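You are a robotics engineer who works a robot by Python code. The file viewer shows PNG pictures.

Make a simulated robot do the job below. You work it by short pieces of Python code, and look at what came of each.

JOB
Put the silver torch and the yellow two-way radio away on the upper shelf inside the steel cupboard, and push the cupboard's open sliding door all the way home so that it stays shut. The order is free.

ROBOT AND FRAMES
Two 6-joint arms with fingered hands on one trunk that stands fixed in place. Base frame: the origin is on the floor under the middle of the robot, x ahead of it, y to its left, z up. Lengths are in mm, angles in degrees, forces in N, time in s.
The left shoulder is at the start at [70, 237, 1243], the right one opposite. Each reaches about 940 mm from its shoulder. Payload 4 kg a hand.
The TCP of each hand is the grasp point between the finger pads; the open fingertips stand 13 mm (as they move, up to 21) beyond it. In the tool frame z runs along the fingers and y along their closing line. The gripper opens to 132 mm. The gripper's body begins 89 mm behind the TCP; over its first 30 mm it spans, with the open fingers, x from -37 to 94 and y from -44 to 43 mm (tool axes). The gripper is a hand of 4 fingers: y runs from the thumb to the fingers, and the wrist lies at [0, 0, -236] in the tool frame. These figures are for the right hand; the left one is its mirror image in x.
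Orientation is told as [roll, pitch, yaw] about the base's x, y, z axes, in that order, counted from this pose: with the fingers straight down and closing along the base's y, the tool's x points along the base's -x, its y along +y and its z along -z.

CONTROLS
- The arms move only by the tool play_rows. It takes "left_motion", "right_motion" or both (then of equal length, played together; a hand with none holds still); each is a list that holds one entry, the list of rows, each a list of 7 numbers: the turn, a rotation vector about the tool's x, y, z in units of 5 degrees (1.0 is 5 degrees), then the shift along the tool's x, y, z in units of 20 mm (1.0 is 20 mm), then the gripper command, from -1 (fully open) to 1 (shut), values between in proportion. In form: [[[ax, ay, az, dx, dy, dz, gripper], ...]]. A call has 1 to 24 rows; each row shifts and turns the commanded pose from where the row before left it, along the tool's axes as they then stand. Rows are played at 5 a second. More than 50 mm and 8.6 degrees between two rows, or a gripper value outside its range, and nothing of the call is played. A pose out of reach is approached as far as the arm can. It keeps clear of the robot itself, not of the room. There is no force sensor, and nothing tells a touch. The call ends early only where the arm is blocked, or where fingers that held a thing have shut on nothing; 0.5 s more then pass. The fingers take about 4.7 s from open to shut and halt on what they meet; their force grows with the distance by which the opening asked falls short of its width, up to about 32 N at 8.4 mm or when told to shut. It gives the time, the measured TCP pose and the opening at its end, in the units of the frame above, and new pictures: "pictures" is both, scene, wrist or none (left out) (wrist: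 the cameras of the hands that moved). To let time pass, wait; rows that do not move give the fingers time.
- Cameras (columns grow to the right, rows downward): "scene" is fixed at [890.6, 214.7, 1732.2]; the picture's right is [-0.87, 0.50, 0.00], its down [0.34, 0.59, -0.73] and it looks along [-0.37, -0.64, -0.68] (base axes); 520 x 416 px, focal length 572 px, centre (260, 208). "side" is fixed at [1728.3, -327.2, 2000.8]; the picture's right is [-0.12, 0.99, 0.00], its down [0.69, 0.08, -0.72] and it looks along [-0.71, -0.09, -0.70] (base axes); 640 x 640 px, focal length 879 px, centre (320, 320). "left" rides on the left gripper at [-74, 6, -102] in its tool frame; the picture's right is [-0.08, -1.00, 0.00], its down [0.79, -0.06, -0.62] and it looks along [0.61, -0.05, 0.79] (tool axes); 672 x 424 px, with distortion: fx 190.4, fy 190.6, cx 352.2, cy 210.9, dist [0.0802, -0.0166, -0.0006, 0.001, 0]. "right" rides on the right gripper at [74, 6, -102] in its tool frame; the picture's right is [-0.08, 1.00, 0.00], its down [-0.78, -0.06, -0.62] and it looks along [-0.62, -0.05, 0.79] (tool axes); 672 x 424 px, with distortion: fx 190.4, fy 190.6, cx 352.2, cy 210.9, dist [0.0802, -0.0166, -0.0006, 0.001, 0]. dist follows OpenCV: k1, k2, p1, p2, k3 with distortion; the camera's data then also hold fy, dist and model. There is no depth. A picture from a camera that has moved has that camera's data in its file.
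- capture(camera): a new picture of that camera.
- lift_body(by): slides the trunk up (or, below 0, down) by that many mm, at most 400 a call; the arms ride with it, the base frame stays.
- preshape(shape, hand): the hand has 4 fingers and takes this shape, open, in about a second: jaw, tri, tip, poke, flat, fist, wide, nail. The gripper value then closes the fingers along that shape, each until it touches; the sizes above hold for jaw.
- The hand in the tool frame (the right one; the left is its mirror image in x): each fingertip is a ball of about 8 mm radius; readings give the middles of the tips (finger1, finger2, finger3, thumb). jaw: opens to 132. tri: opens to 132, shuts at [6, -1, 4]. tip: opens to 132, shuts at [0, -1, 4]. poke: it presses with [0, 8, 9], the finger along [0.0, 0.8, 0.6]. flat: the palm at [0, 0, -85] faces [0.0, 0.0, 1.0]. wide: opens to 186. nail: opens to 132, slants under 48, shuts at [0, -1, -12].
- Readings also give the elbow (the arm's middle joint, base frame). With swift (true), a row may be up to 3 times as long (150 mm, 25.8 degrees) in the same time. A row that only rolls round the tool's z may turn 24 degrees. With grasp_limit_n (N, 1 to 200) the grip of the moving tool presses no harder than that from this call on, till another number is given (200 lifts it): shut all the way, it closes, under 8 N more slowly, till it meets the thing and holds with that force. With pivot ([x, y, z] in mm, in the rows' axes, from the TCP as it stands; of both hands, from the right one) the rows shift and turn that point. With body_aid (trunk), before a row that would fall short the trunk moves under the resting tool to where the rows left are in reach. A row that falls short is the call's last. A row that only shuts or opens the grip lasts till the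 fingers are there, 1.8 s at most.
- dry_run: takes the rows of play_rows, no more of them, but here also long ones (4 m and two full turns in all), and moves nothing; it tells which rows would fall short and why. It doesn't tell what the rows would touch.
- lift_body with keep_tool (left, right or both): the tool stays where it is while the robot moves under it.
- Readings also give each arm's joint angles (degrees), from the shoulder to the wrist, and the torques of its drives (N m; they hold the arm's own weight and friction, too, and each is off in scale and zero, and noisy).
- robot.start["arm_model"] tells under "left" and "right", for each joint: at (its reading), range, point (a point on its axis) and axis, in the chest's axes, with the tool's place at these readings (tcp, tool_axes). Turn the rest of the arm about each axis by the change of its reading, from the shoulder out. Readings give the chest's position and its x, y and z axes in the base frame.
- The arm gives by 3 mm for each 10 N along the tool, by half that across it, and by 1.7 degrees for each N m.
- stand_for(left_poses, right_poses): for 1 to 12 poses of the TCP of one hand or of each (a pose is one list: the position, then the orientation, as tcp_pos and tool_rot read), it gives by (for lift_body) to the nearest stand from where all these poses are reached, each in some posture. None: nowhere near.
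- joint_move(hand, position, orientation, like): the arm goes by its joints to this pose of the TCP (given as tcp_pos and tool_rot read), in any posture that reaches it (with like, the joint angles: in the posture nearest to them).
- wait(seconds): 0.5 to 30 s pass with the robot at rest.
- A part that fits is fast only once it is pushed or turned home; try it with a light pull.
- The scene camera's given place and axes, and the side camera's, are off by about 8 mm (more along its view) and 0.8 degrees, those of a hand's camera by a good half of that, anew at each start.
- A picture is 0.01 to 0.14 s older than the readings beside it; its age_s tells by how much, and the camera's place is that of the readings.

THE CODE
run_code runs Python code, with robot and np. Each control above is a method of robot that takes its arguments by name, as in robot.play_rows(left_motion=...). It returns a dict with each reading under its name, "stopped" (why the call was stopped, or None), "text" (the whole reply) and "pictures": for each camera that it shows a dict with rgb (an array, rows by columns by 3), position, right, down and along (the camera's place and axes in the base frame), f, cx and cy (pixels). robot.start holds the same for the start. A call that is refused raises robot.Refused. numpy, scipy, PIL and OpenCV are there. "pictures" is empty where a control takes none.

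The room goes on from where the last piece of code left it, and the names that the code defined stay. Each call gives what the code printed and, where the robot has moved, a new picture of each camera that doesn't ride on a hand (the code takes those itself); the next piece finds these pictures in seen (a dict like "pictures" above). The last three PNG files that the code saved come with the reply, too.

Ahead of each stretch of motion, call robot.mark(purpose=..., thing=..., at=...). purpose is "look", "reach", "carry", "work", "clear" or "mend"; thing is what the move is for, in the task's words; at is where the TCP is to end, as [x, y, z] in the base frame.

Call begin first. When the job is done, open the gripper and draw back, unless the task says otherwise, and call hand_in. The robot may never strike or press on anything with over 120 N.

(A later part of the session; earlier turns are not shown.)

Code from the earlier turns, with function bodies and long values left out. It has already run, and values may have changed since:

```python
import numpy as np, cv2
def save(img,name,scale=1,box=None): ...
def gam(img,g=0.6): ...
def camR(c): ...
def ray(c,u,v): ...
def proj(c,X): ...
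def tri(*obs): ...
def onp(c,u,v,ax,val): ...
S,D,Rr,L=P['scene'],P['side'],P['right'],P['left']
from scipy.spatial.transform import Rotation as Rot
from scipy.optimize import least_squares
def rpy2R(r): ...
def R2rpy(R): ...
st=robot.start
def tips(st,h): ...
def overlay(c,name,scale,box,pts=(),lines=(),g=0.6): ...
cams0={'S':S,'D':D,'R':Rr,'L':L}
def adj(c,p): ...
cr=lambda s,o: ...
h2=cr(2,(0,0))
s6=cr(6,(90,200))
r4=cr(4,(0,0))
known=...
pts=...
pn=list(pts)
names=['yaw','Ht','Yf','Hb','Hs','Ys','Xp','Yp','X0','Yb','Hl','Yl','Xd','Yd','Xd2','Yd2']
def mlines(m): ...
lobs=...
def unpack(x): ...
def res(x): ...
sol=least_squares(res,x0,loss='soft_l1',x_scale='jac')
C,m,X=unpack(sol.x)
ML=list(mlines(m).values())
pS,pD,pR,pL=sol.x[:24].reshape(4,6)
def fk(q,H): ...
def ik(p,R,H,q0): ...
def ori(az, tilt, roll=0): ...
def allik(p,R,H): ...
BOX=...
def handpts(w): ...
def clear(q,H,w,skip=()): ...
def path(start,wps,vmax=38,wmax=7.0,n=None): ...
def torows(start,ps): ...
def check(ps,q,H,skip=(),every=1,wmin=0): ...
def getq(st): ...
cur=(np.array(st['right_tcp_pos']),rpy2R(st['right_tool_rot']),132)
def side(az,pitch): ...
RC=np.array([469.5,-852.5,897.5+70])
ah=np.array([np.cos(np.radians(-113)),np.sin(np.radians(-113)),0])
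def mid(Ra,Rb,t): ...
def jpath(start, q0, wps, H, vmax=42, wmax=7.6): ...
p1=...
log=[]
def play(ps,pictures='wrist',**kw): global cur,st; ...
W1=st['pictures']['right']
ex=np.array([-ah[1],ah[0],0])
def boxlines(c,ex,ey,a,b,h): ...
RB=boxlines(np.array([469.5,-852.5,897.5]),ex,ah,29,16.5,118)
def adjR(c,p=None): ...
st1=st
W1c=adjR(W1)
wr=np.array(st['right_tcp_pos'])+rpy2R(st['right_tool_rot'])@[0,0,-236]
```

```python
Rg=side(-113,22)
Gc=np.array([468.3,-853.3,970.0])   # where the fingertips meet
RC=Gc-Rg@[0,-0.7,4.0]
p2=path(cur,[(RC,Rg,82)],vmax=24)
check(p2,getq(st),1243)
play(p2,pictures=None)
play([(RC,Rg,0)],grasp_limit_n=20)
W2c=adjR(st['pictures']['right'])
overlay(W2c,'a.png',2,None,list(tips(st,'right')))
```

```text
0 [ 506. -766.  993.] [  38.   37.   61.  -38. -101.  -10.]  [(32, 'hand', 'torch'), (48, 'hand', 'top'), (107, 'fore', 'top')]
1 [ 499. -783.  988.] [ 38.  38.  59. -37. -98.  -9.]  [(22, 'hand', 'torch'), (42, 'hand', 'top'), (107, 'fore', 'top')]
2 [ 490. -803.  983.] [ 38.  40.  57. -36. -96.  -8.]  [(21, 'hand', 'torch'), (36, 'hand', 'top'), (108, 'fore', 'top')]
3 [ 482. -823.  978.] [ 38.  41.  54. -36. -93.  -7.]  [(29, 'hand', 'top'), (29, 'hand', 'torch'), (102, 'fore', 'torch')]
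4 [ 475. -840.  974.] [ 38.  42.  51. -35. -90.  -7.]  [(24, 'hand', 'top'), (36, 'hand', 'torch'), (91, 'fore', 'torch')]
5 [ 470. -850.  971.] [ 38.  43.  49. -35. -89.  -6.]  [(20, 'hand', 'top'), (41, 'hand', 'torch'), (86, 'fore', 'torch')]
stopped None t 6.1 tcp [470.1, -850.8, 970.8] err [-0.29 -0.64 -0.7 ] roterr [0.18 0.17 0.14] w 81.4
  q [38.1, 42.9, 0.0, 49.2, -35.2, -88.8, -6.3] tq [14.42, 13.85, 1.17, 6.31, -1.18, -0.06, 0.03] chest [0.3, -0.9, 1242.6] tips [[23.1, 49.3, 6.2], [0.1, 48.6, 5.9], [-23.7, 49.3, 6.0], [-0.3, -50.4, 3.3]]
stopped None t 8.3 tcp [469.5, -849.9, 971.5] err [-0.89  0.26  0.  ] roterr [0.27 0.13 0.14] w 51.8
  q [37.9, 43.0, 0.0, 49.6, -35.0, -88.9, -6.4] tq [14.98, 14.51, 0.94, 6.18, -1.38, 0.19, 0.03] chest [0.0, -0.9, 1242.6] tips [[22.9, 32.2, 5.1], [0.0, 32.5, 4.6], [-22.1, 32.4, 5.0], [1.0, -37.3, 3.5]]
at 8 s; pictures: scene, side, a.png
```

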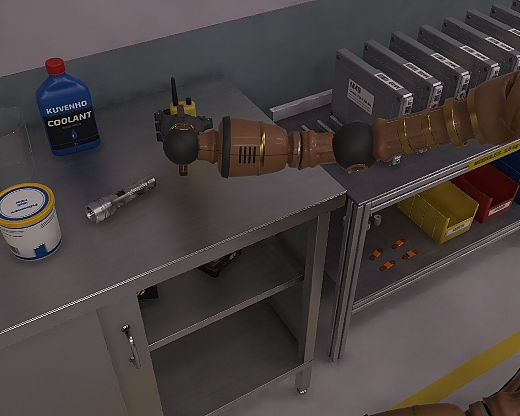

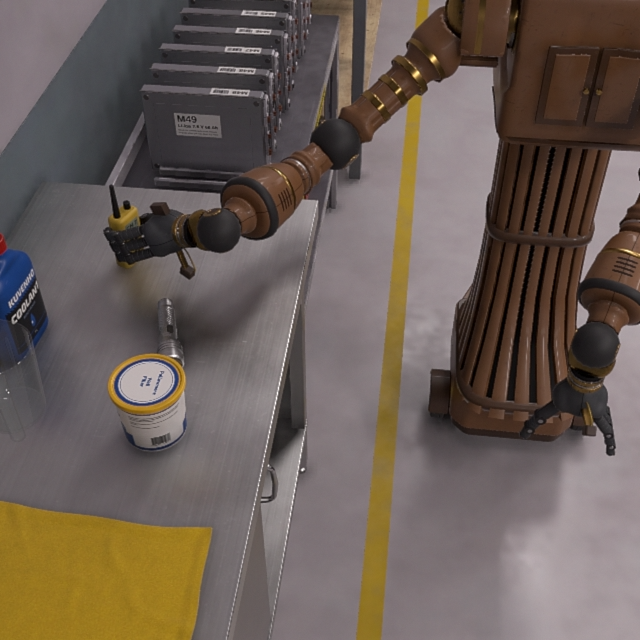

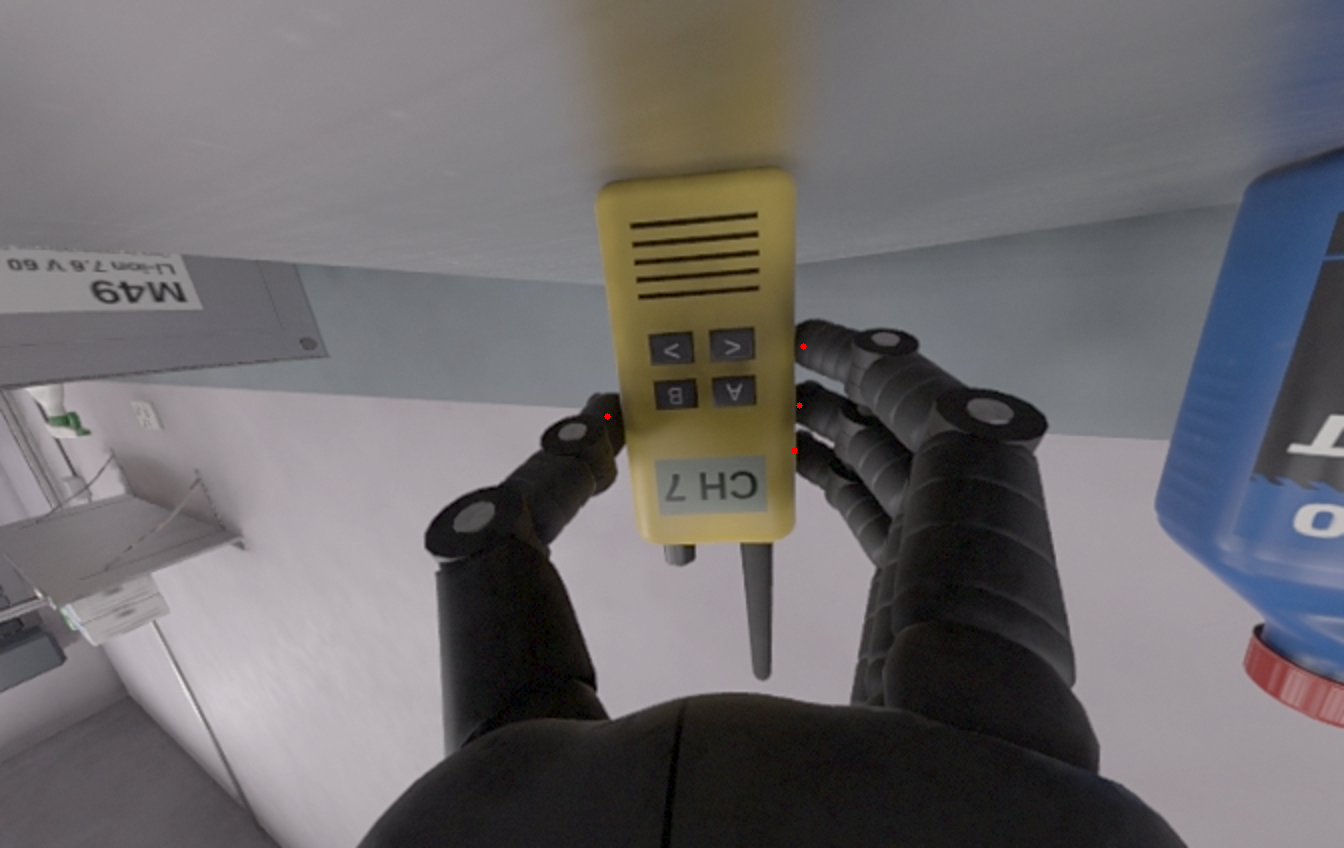

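```python
p3=path(cur,[(RC+[4,22,34],side(-110,22),0),([475,-700,1008],side(-90,22),0),([468,-560,1008],side(-80,22),0),([450,-455,965],side(-78,22),0),([420,-440,810],side(-80,22),0),([395,-475,675],side(-85,22),0)],vmax=36)
q=check(p3,getq(st),1243,wmin=60)
rr=np.array(torows(cur,p3));print(len(rr),np.linalg.norm(rr[:,3:6],axis=1)*20,np.linalg.norm(rr[:,:3],axis=1)*5)
```

```text
0 [ 473. -842.  991.] [ 37.  44.  55. -34. -91.  -9.]  [(39, 'hand', 'top'), (42, 'hand', 'torch'), (107, 'fore', 'torch')]
1 [ 474. -822. 1006.] [ 32.  45.  64. -31. -95. -11.]  [(51, 'hand', 'torch'), (55, 'hand', 'top'), (102, 'fore', 'top')]
2 [ 475. -792. 1007.] [ 25.  46.  76. -26. -99. -12.]  [(56, 'hand', 'top'), (64, 'hand', 'torch'), (90, 'fore', 'top')]
3 [ 475. -754. 1008.] [  17.   48.   88.  -22. -101.  -13.]  [(57, 'hand', 'top'), (77, 'hand', 'torch'), (91, 'fore', 'top')]
4 [ 475. -716. 1008.] [  12.   49.   97.  -20. -103.  -13.]  [(57, 'hand', 'top'), (77, 'hand', 'torch'), (93, 'fore', 'top')]
5 [ 475. -681. 1008.] [   9.   47.  104.  -21. -105.  -14.]  [(57, 'hand', 'top'), (77, 'hand', 'torch'), (89, 'fore', 'top')]
6 [ 474. -646. 1008.] [   7.   44.  110.  -24. -106.  -17.]  [(57, 'hand', 'top'), (83, 'fore', 'top'), (87, 'hand', 'torch')]
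7 [ 472. -610. 1008.] [   6.   40.  115.  -29. -107.  -20.]  [(68, 'hand', 'top'), (80, 'fore', 'top'), (85, 'upper', 'top')]
8 [ 469. -576. 1008.] [   6.   34.  119.  -35. -108.  -25.]  [(77, 'hand', 'top'), (86, 'fore', 'top'), (89, 'upper', 'top')]
9 [ 466. -541. 1006.] [   6.   25.  122.  -43. -106.  -31.]  [(75, 'hand', 'top'), (110, 'fore', 'top'), (112, 'upper', 'top')]
10 [ 461. -501.  996.] [   5.   15.  124.  -53. -102.  -36.]  [(69, 'hand', 'top'), (164, 'fore', 'top'), (167, 'upper', 'top')]
11 [ 455. -468.  979.] [  3.   5. 124. -61. -97. -37.]  [(73, 'hand', 'top'), (188, 'hand', 'post'), (213, 'fore', 'top')]
12 [ 449. -454.  961.] [  0.   1. 124. -65. -93. -35.]  [(68, 'hand', 'top'), (178, 'hand', 'post'), (216, 'hand', 'side')]
13 [ 442. -448.  933.] [ -3.  -1. 122. -66. -90. -31.]  [(55, 'hand', 'top'), (163, 'hand', 'post'), (204, 'hand', 'side')]
14 [ 436. -444.  898.] [ -6.  -2. 118. -67. -88. -26.]  [(50, 'hand', 'top'), (148, 'hand', 'post'), (192, 'hand', 'side')]
15 [ 429. -441.  859.] [ -8.  -3. 114. -68. -85. -19.]  [(53, 'hand', 'top'), (140, 'hand', 'post'), (186, 'hand', 'side')]
16 [ 422. -440.  821.] [-10.  -3. 109. -69. -83. -13.]  [(62, 'hand', 'top'), (136, 'hand', 'post'), (182, 'hand', 'side')]
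17 [ 416. -441.  788.] [-10.  -2. 104. -69. -82.  -7.]  [(75, 'hand', 'top'), (130, 'hand', 'post'), (177, 'hand', 'side')]
18 [ 410. -447.  754.] [-10.  -1.  98. -69. -81.  -1.]  [(94, 'hand', 'top'), (122, 'hand', 'post'), (168, 'hand', 'side')]
19 [ 403. -457.  721.] [ -9.   0.  92. -68. -81.   4.]  [(111, 'hand', 'post'), (118, 'hand', 'top'), (158, 'hand', 'side')]
20 [ 398. -468.  691.] [ -8.   2.  86. -68. -80.  10.]  [(100, 'hand', 'post'), (140, 'hand', 'top'), (146, 'hand', 'side')]
21 [ 395. -475.  675.] [ -7.   3.  82. -67. -79.  12.]  [(94, 'hand', 'post'), (139, 'hand', 'side'), (153, 'hand', 'top')]
22 [20.86 24.84 30.88 37.13 38.26 35.46 35.28 35.18 34.5  35.1  41.48 37.74 24.42 28.32 36.16 39.57 38.42 34.52 34.43 35.09 32.17 18.06] [1.09 2.76 5.22 6.39 5.7  3.69 3.11 2.6  1.87 1.06 0.82 0.55 0.14 0.19 0.4  0.55 0.63 0.73 1.05 1.31 1.34 0.79]
at 8 s; pictures: none, as the robot has not moved
```

```python
robot.mark(purpose='carry',thing='yellow two-way radio',at=[365,-668,618])
st2=st
play(p3)
st3=st;W3=st['pictures']['right'];W3c=adjR(W3)
overlay(W3c,'a.png',2.3,None,list(X[8:]),ML,g=.5)
```

```text
stopped None t 13.3 tcp [395.8, -475.9, 676.3] err [ 0.8 -0.9  1.3] roterr [ 0.21 -0.13 -0.13] w 52.1
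  q [-7.3, 2.7, 0.0, 82.3, -67.0, -79.5, 12.3] tq [5.75, 3.06, 0.79, 7.16, -1.74, -0.36, -0.01] chest [0.0, -0.9, 1242.6] tips [[22.9, 32.2, 5.1], [0.0, 32.5, 4.6], [-22.1, 32.4, 5.0], [1.0, -37.3, 3.5]]
at 13 s; pictures: scene, side, a.png
```

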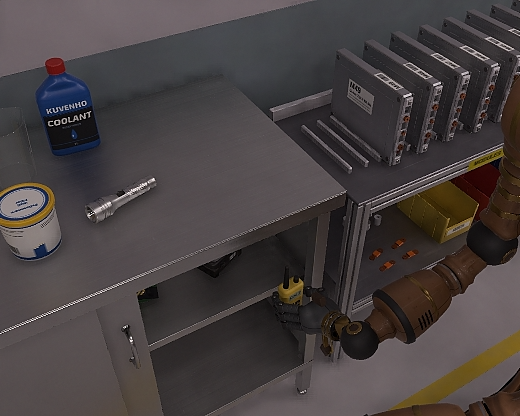

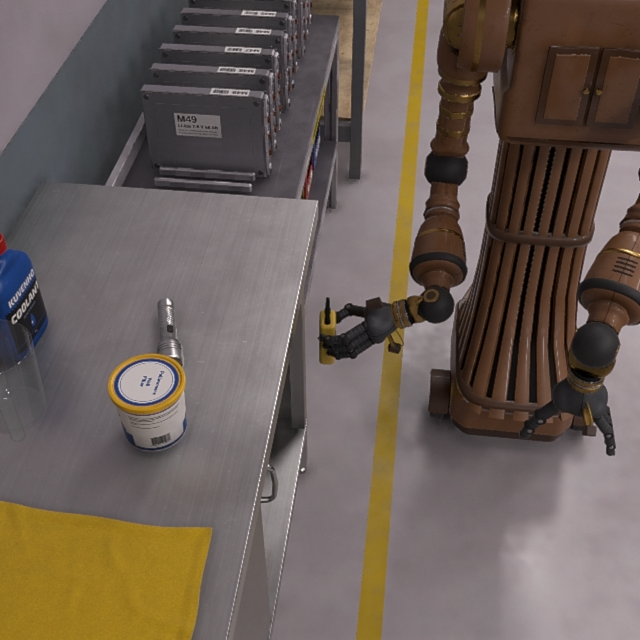

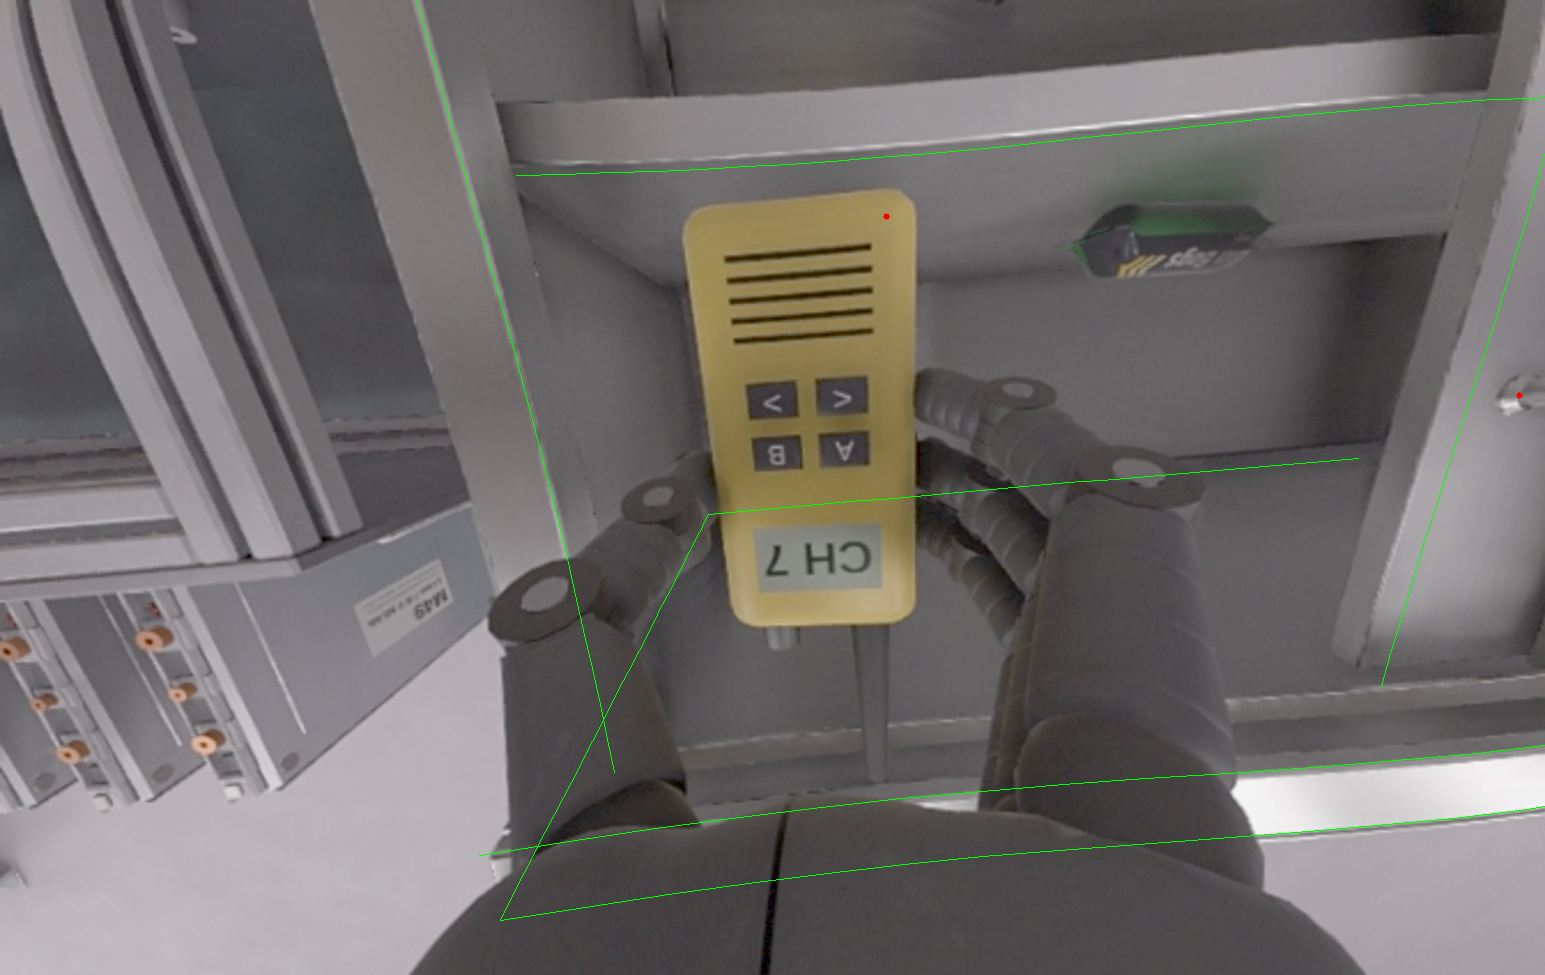

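```python
W2=st2['pictures']['right']; seen3=dict(seen)
w23=cr(2.3,(0,0)); s6b=cr(6,(130,70)); d5=cr(5,(90,120)); w4=cr(4,(230,0))
T1=tips(st1,'right')
known+= [('S',s6b(308,555),wr),('S',s6b(1372,568),np.array(st1['right_elbow'])),('D',d5(880,563),wr),('D',d5(1306,195),np.array(st1['right_elbow'])),('D',d5(484,512),T1[3]),('D',d5(252,632),T1[2]),('D',d5(312,745),T1[0]),
 ('W1',w4(870,674),T1[0]),('W1',w4(838,797),T1[1]),('W1',w4(812,893),T1[2]),('W1',w4(190,840),T1[3])]
for n,uv in [('ant',w4(568,1027)),('knob',w4(466,874)),('k1',w4(531,643)),('k2',w4(467,648)),('k3',w4(529,589)),('k4',w4(463,595))]: pts[n].append(('W1',uv))
pts['hb'].append(('W3',w23(1519,394)))
lobs+=[('shelf','W3',w23(560,165)),('shelf','W3',w23(1060,133)),('shelf','W3',w23(1330,104)),('post','W3',w23(418,5)),('post','W3',w23(560,540)),('topb','W3',w23(1300,770)),('topb','W3',w23(1500,752)),
 ('topf','W3',w23(1300,836)),('topf','W3',w23(1500,817)),('door','W3',w23(1376,660)),('door','W3',w23(1527,110)),('back','W1',w4(700,537)),('back','W1',w4(1100,465)),('tops','W1',w4(10,537)),('tops','W1',w4(280,577))]
extra={'W1':W1,'W2':W2,'W3':W3}
def unpack(x):
    C={k:adj(cams0[k],x[6*i:6*i+6]) for i,k in enumerate('SDRL')}
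    for k,c in extra.items(): C[k]=adjR(c,x[12:18])
    return C,x[24:24+len(names)],x[24+len(names):].reshape(-1,3)
sol=least_squares(res,sol.x,loss='soft_l1',x_scale='jac')
C,m,X=unpack(sol.x); pS,pD,pR,pL=sol.x[:24].reshape(4,6); Sc,Dc,Rc,Lc=[C[k] for k in 'SDRL']
sd=np.sqrt(np.diag(np.linalg.inv(sol.jac.T@sol.jac)))
print(sol.x[:24].reshape(4,6)); print({n:(round(v,1),round(s,1)) for n,v,s in zip(names,m.tolist(),sd[24:].tolist())}); print(dict(zip(pn,X.round(1).tolist()))); print(res(sol.x)[-66:])
ML=list(mlines(m).values()); W3c=C['W3']
print('door top',onp(W3c,*w23(1376,664),0,723),onp(W3c,*w23(1335,655),0,723))
for y in(-550,-565,-580,-600): print('rail',y,onp(W3c,*w23(950,718),1,y),onp(W3c,*w23(950,738),1,y))
print('bag',onp(W3c,*w23(1115,207),2,540),onp(W3c,*w23(1255,205),2,540),onp(W3c,*w23(1068,248),2,560),onp(W3c,*w23(1275,222),2,560),tri((W3c,*w23(1122,229)),(Sc,*s6(411,586))))
overlay(W3c,'a.png',2.3,None,list(X[8:]),ML,g=.5)
a=W2['rgb'][60:360,260:460];b=W3['rgb'][60:360,260:460]
save(gam(np.hstack([a,b])),'b.png',3.5)
overlay(adj(seen3['side'],pD),'c.png',8,(290,270,420,390),lines=boxlines(np.array(st3['right_tcp_pos'])+[-2,-4,-73.5],np.array([np.cos(.087),np.sin(.087),0]),np.array([-np.sin(.087),np.cos(.087),0]),27,16,117))
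```

```text
[[ -4.75  -2.18  -6.5   -0.21   0.38  -0.39]
 [-10.02   2.69 -11.1   -0.34   0.31   0.14]
 [ -9.1   -3.6    6.4    0.02   0.29   0.11]
 [  2.57  -1.8    6.4    0.43  -0.13   0.28]]
{'yaw': (0.1, 0.1), 'Ht': (898.5, 0.8), 'Yf': (-518.6, 0.7), 'Hb': (857.4, 1.0), 'Hs': (542.2, 1.3), 'Ys': (-609.6, 1.9), 'Xp': (274.9, 0.9), 'Yp': (-550.3, 2.2), 'X0': (229.7, 2.2), 'Yb': (-1113.9, 2.3), 'Hl': (200.6, 5.2), 'Yl': (-549.2, 1.9), 'Xd': (720.6, 1.3), 'Yd': (-567.5, 1.7), 'Xd2': (808.7, 1.4), 'Yd2': (-555.3, 2.3)}
{'ant': [480.9, -859.1, 1084.3], 'knob': [453.3, -846.5, 1028.9], 'btn': [677.2, -718.5, 937.1], 'k1': [482.0, -840.8, 959.3], 'k2': [465.2, -833.9, 959.4], 'k3': [482.2, -840.7, 945.1], 'k4': [465.2, -834.0, 945.3], 'lid': [863.6, -698.5, 1007.1], 'hb': [748.1, -564.1, 686.8], 'ht': [763.3, -575.5, 691.6], 'drill': [474.2, -720.1, 545.0], 'bc': [240.4, -555.0, 171.9]}
[-0.11 -0.8  -0.67  0.16  0.35  0.15  0.16  0.46 -1.12  0.4  -0.03 -0.89  1.43 -0.72  0.18 -1.97 -0.3  -0.54  4.84 -0.25  0.3   0.51 -1.07  0.14  0.77 -1.67
 -0.42 -0.21  0.35  0.25  0.4   0.56 -0.73 -0.36  0.86 -0.04 -0.04 -0.26  0.33  0.21 -0.9   0.19  0.03 -1.03 -1.37 -0.19  0.33 -0.78  0.47  0.94 -0.46 -0.21
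  0.13 -0.27 -0.21  1.02 -0.35 -0.47  0.58  0.58  0.06  2.8   1.43 -0.81 -0.33  0.55]
door top [ 723.  -568.3  843.5] [ 723.  -586.7  851.1]
rail -550 [ 464.2 -550.   841.4] [ 464.1 -550.   854.9]
rail -565 [ 469.8 -565.   856.1] [ 469.7 -565.   870.6]
rail -580 [ 475.5 -580.   870.8] [ 475.3 -580.   886.2]
rail -600 [ 482.9 -600.   890.4] [ 482.8 -600.   907.1]
bag [ 677.  -764.8  540. ] [ 835.7 -808.6  540. ] [ 665.2 -804.4  560. ] [ 834.  -785.3  560. ] (array([ 641.8, -709.2,  570.7]), [4.2, 4.2])
at 13 s; pictures: a.png, b.png, c.png
```

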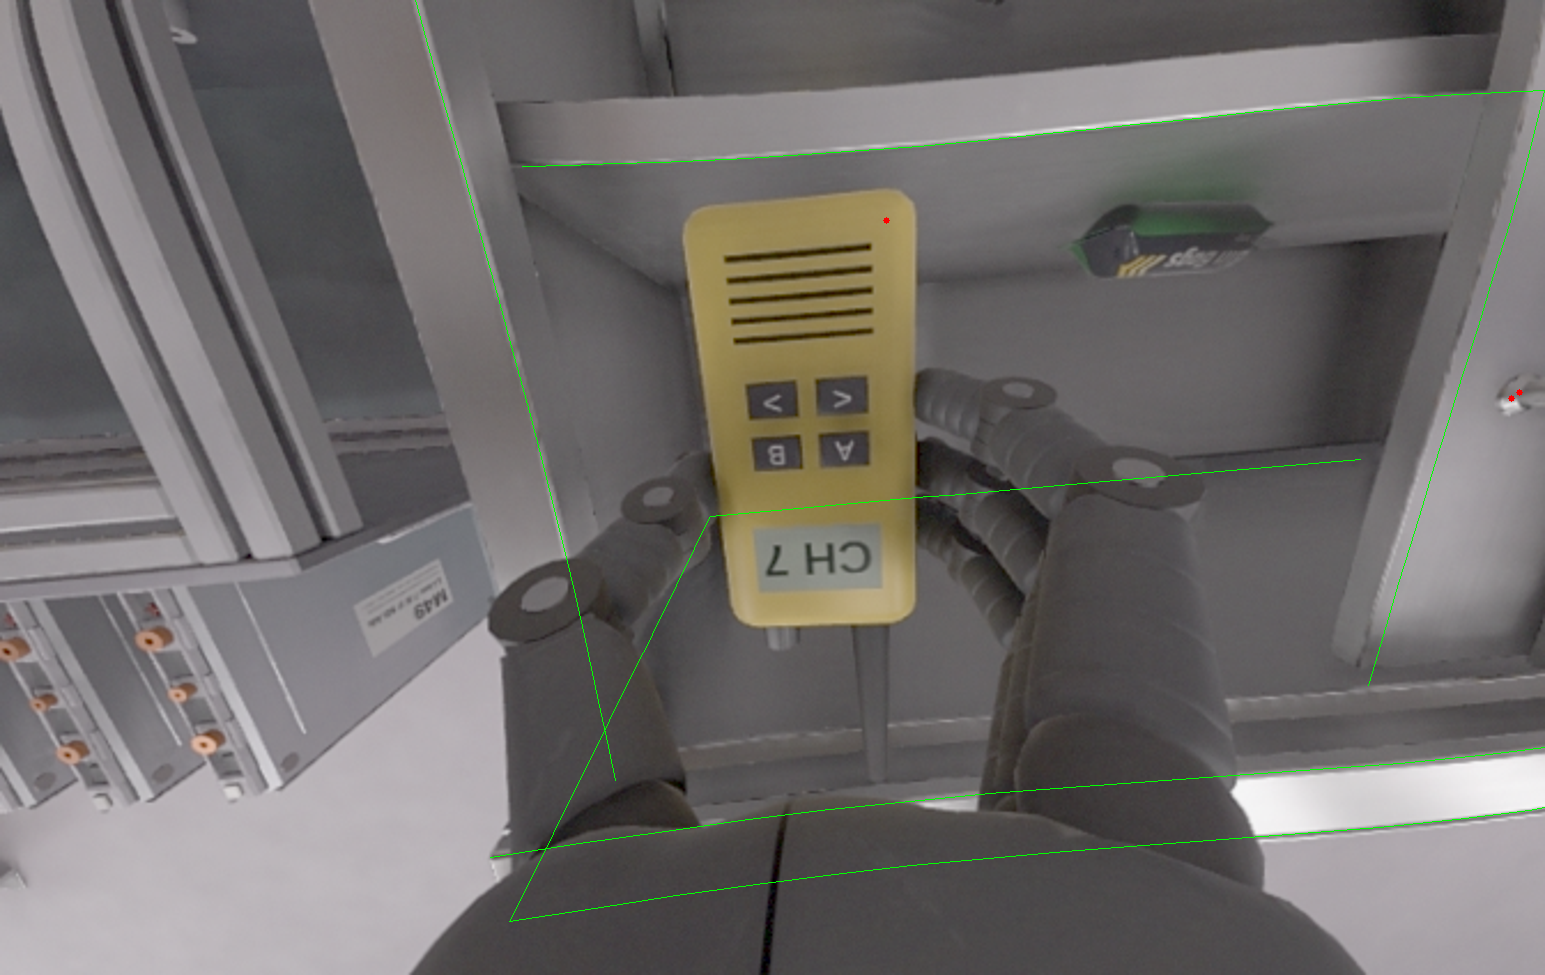

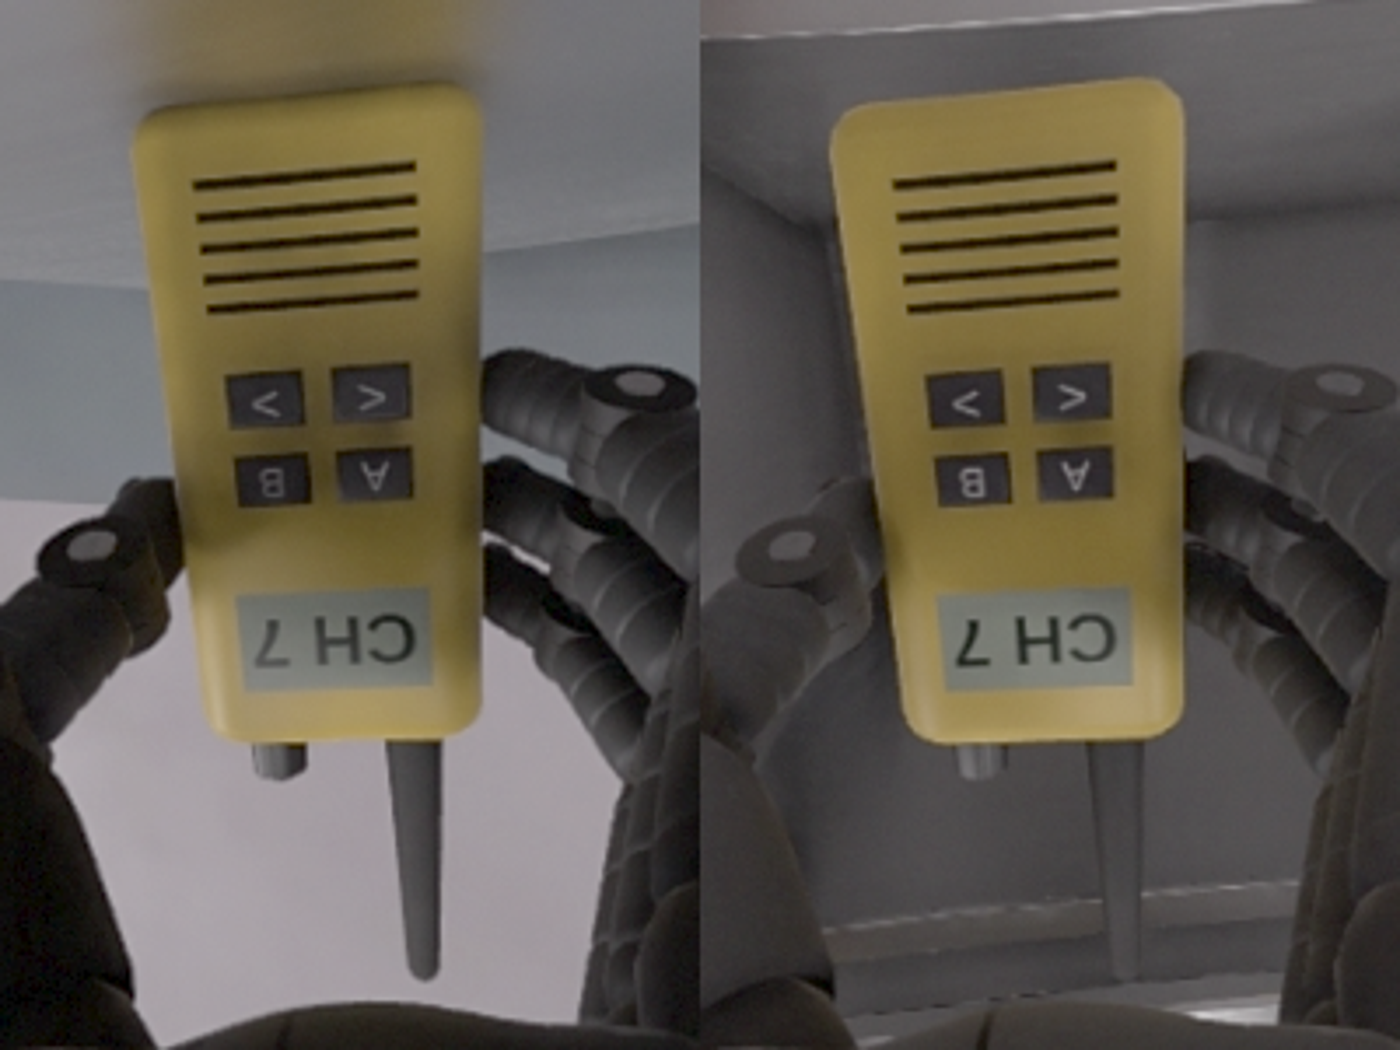

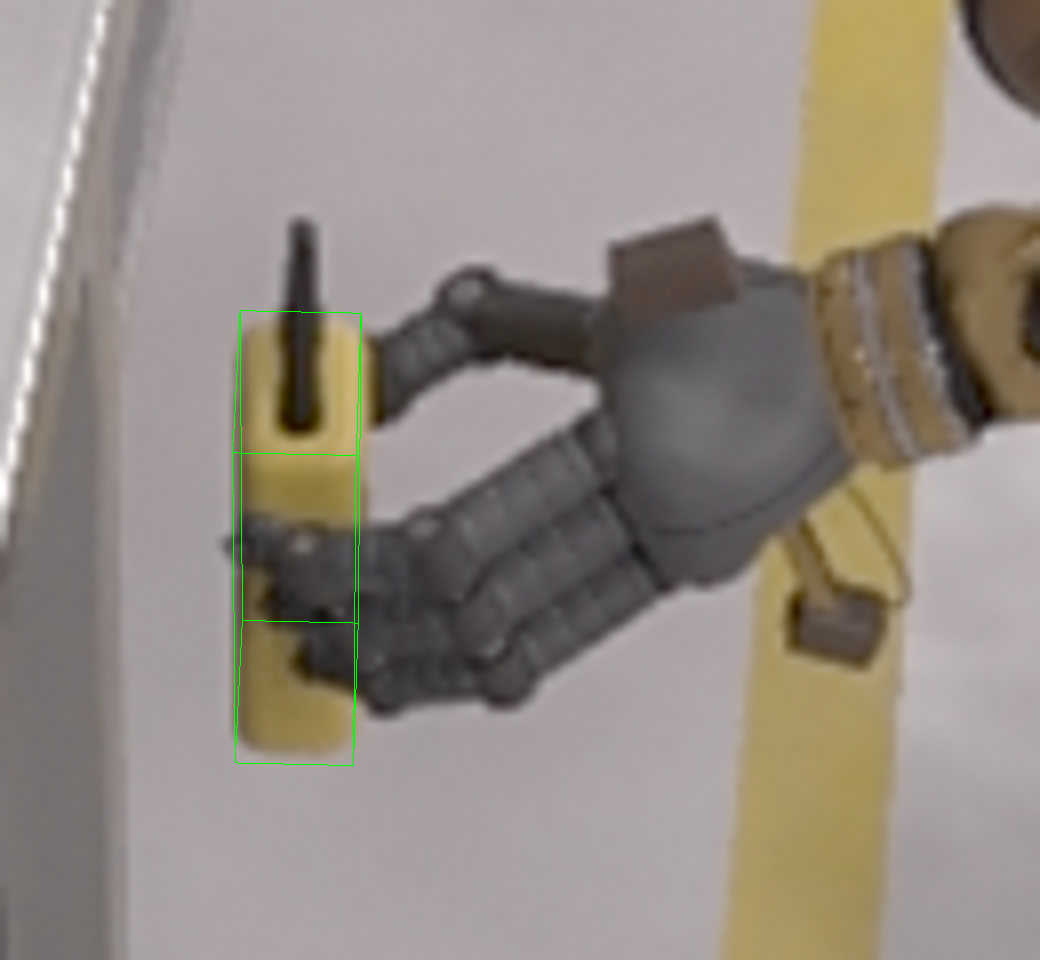

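```python
pts['ht'].append(pts['hb'].pop())
sol=least_squares(res,sol.x,loss='soft_l1',x_scale='jac')
C,m,X=unpack(sol.x); pS,pD,pR,pL=sol.x[:24].reshape(4,6); Sc,Dc,Rc,Lc=[C[k] for k in 'SDRL']
print({n:round(v,1) for n,v in zip(names,m.tolist())}); print(dict(zip(pn,X.round(1).tolist())))
ML=list(mlines(m).values())
BOX['rail']=([235,-600,839],[1400,-548,860]); BOX['shelf']=([250,-1100,520],[1400,-607,542.5])
Rp=side(-88,22); RP=np.array([366,-682,615.])
p4=path(cur,[([378,-580,648],side(-87,22),0),(RP+[0,0,12],Rp,0)],vmax=30)
q=check(p4,getq(st),1243,wmin=80)
check([(RP,Rp,85)],q,1243)
```

```text
{'yaw': 0.1, 'Ht': 897.6, 'Yf': -518.7, 'Hb': 856.4, 'Hs': 543.2, 'Ys': -608.0, 'Xp': 275.5, 'Yp': -550.9, 'X0': 228.9, 'Yb': -1114.8, 'Hl': 199.6, 'Yl': -548.9, 'Xd': 721.2, 'Yd': -568.8, 'Xd2': 809.8, 'Yd2': -555.6}
{'ant': [481.1, -859.4, 1084.1], 'knob': [453.8, -846.6, 1028.8], 'btn': [678.0, -718.3, 937.5], 'k1': [482.5, -840.6, 959.6], 'k2': [465.9, -833.6, 959.6], 'k3': [482.8, -840.4, 945.4], 'k4': [465.9, -833.7, 945.6], 'lid': [864.5, -698.2, 1007.7], 'hb': [764.8, -576.8, 567.8], 'ht': [764.5, -575.2, 690.0], 'drill': [474.6, -720.8, 542.8], 'bc': [240.0, -554.8, 171.0]}
0 [ 393. -488.  671.] [ -7.   4.  81. -66. -79.  13.]  [(76, 'hand', 'post'), (121, 'hand', 'side'), (147, 'hand', 'top')]
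1 [ 388. -512.  665.] [ -7.   7.  79. -63. -79.  15.]  [(61, 'hand', 'post'), (103, 'hand', 'side'), (130, 'hand', 'shelf')]
2 [ 384. -538.  658.] [ -7.  10.  77. -60. -77.  16.]  [(52, 'hand', 'post'), (86, 'hand', 'side'), (107, 'hand', 'shelf')]
3 [ 380. -564.  652.] [ -6.  13.  75. -58. -76.  18.]  [(48, 'hand', 'post'), (74, 'hand', 'side'), (87, 'hand', 'shelf')]
4 [ 377. -591.  646.] [ -6.  16.  72. -55. -74.  19.]  [(45, 'hand', 'post'), (69, 'hand', 'side'), (72, 'hand', 'shelf')]
5 [ 373. -618.  640.] [ -5.  18.  68. -53. -72.  21.]  [(44, 'hand', 'post'), (64, 'hand', 'shelf'), (66, 'hand', 'side')]
6 [ 370. -644.  634.] [ -4.  21.  64. -52. -70.  23.]  [(41, 'hand', 'post'), (50, 'hand', 'drill'), (59, 'hand', 'shelf')]
7 [ 367. -669.  629.] [ -3.  23.  60. -51. -67.  24.]  [(25, 'hand', 'drill'), (39, 'hand', 'post'), (54, 'hand', 'shelf')]
8 [ 366. -682.  627.] [ -2.  24.  58. -50. -66.  25.]  [(12, 'hand', 'drill'), (37, 'hand', 'post'), (50, 'fore', 'top')]
0 [ 366. -682.  615.] [  0.  23.  54. -52. -64.  27.]  [(12, 'hand', 'drill'), (37, 'hand', 'post'), (39, 'hand', 'shelf')]
at 13 s; pictures: none, as the robot has not moved
```

```python
robot.mark(purpose='carry',thing='yellow two-way radio',at=RP.tolist())
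play(p4)
st4=st;W4=st['pictures']['right'];W4c=adjR(W4)
overlay(W4c,'a.png',2.3,None,list(X[8:]),ML+[([250,-610,543],[250,-1090,543]),([250,-1090,543],[1400,-1090,543])],g=.5)
```

```text
stopped None t 15.5 tcp [368.5, -681.2, 626.9] err [ 2.5  0.8 -0.1] roterr [-0.2  -0.04 -0.11] w 52.1
  q [-1.8, 23.5, 0.0, 58.2, -50.5, -65.6, 25.1] tq [6.39, 11.82, 0.85, 5.61, -1.49, -0.69, 0.03] chest [0.1, -1.1, 1242.6] tips [[22.9, 32.2, 5.1], [0.0, 32.5, 4.6], [-22.1, 32.4, 5.0], [1.0, -37.3, 3.5]]
at 15 s; pictures: scene, side, a.png
```

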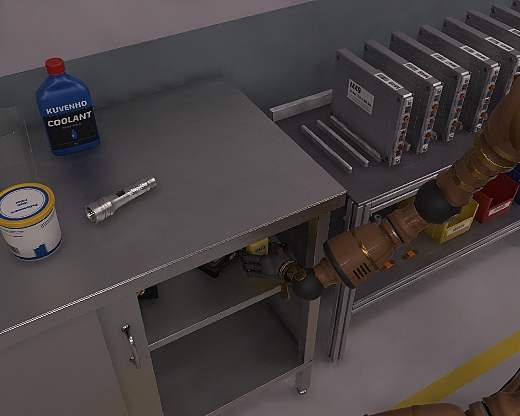

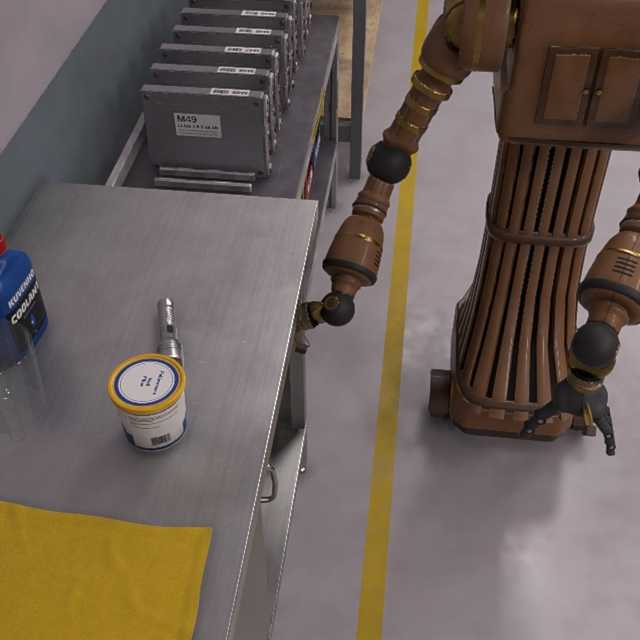

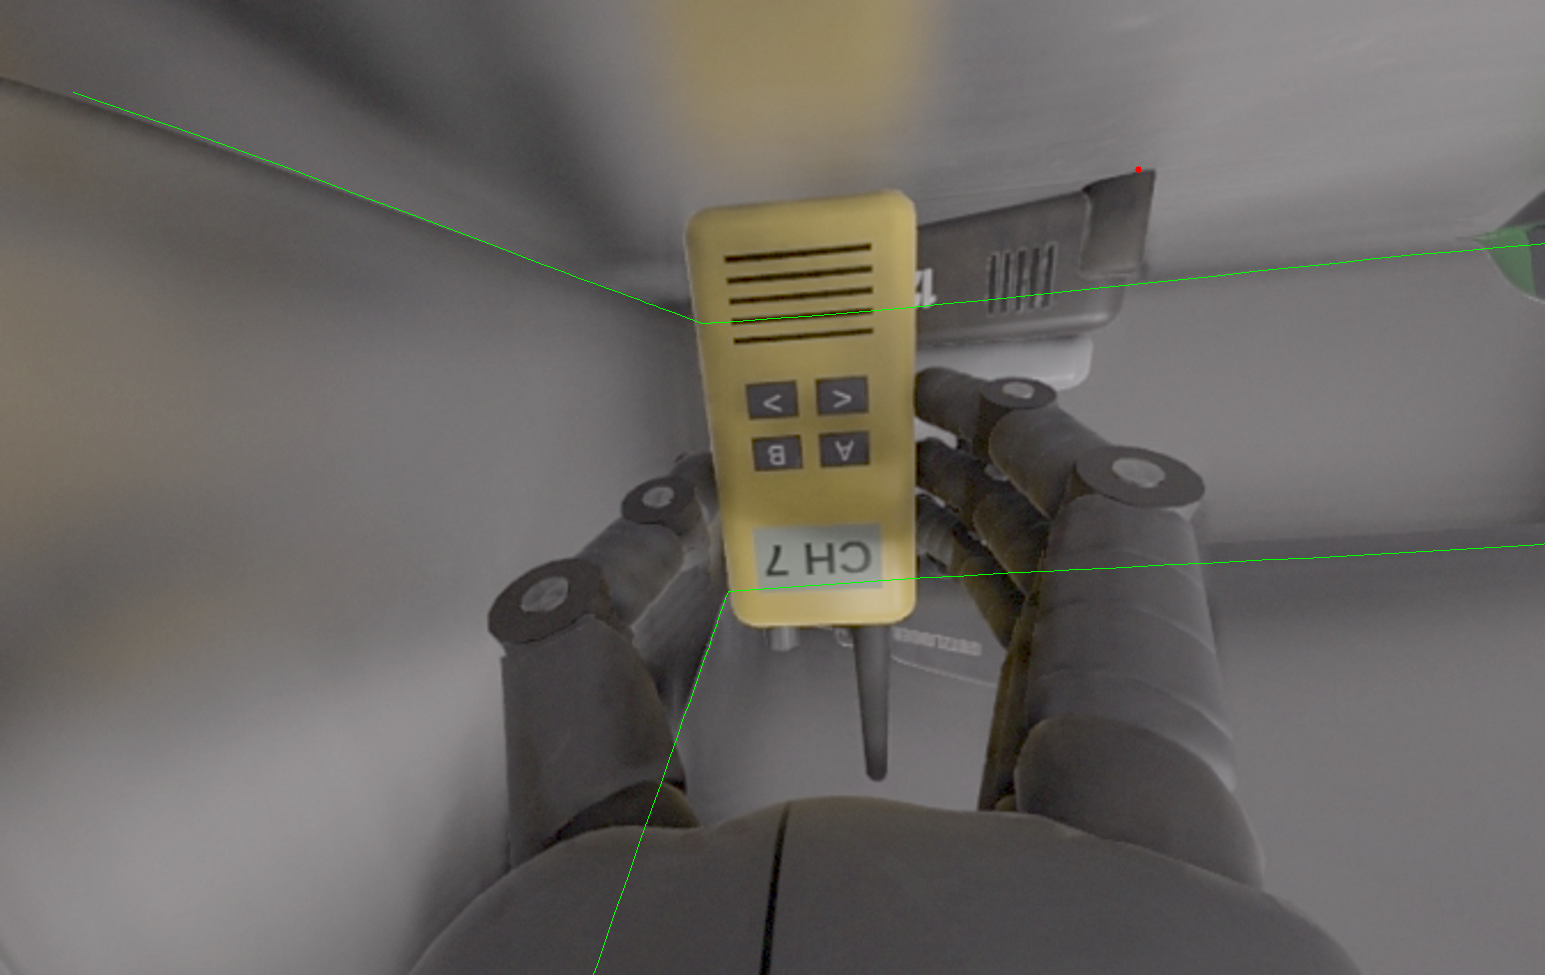

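```python
print(tri((W4c,*w23(1154,170)),(Sc,*s6(752,468)),(Rc,*r4(862,708))))
play([(RP+[0,0,d],Rp,0) for d in (7,3.5,1.2,-0.3)])
st5=st;W5=st['pictures']['right'];W5c=adjR(W5)
overlay(W5c,'a.png',2.3,None,list(X[8:]),g=.5)
save(gam(np.hstack([w['rgb'][0:200,260:440] for w in (W2,W4,W5)])),'b.png',3)
```

```text
(array([ 475.5, -718.5,  544.6]), [2.1, 0.2, 1.9])
stopped None t 16.3 tcp [365.3, -680.5, 616.1] err [-0.7  1.5  1.4] roterr [-0.2  -0.08 -0.01] w 51.9
  q [-0.4, 22.8, 0.0, 54.6, -52.3, -64.2, 27.0] tq [6.53, 9.62, 0.87, 4.58, -0.99, -0.52, 0.13] chest [0.1, -1.0, 1242.7] tips [[22.9, 32.2, 5.1], [0.0, 32.5, 4.6], [-22.1, 32.4, 5.0], [1.0, -37.3, 3.5]]
at 16 s; pictures: scene, side, a.png, b.png
```

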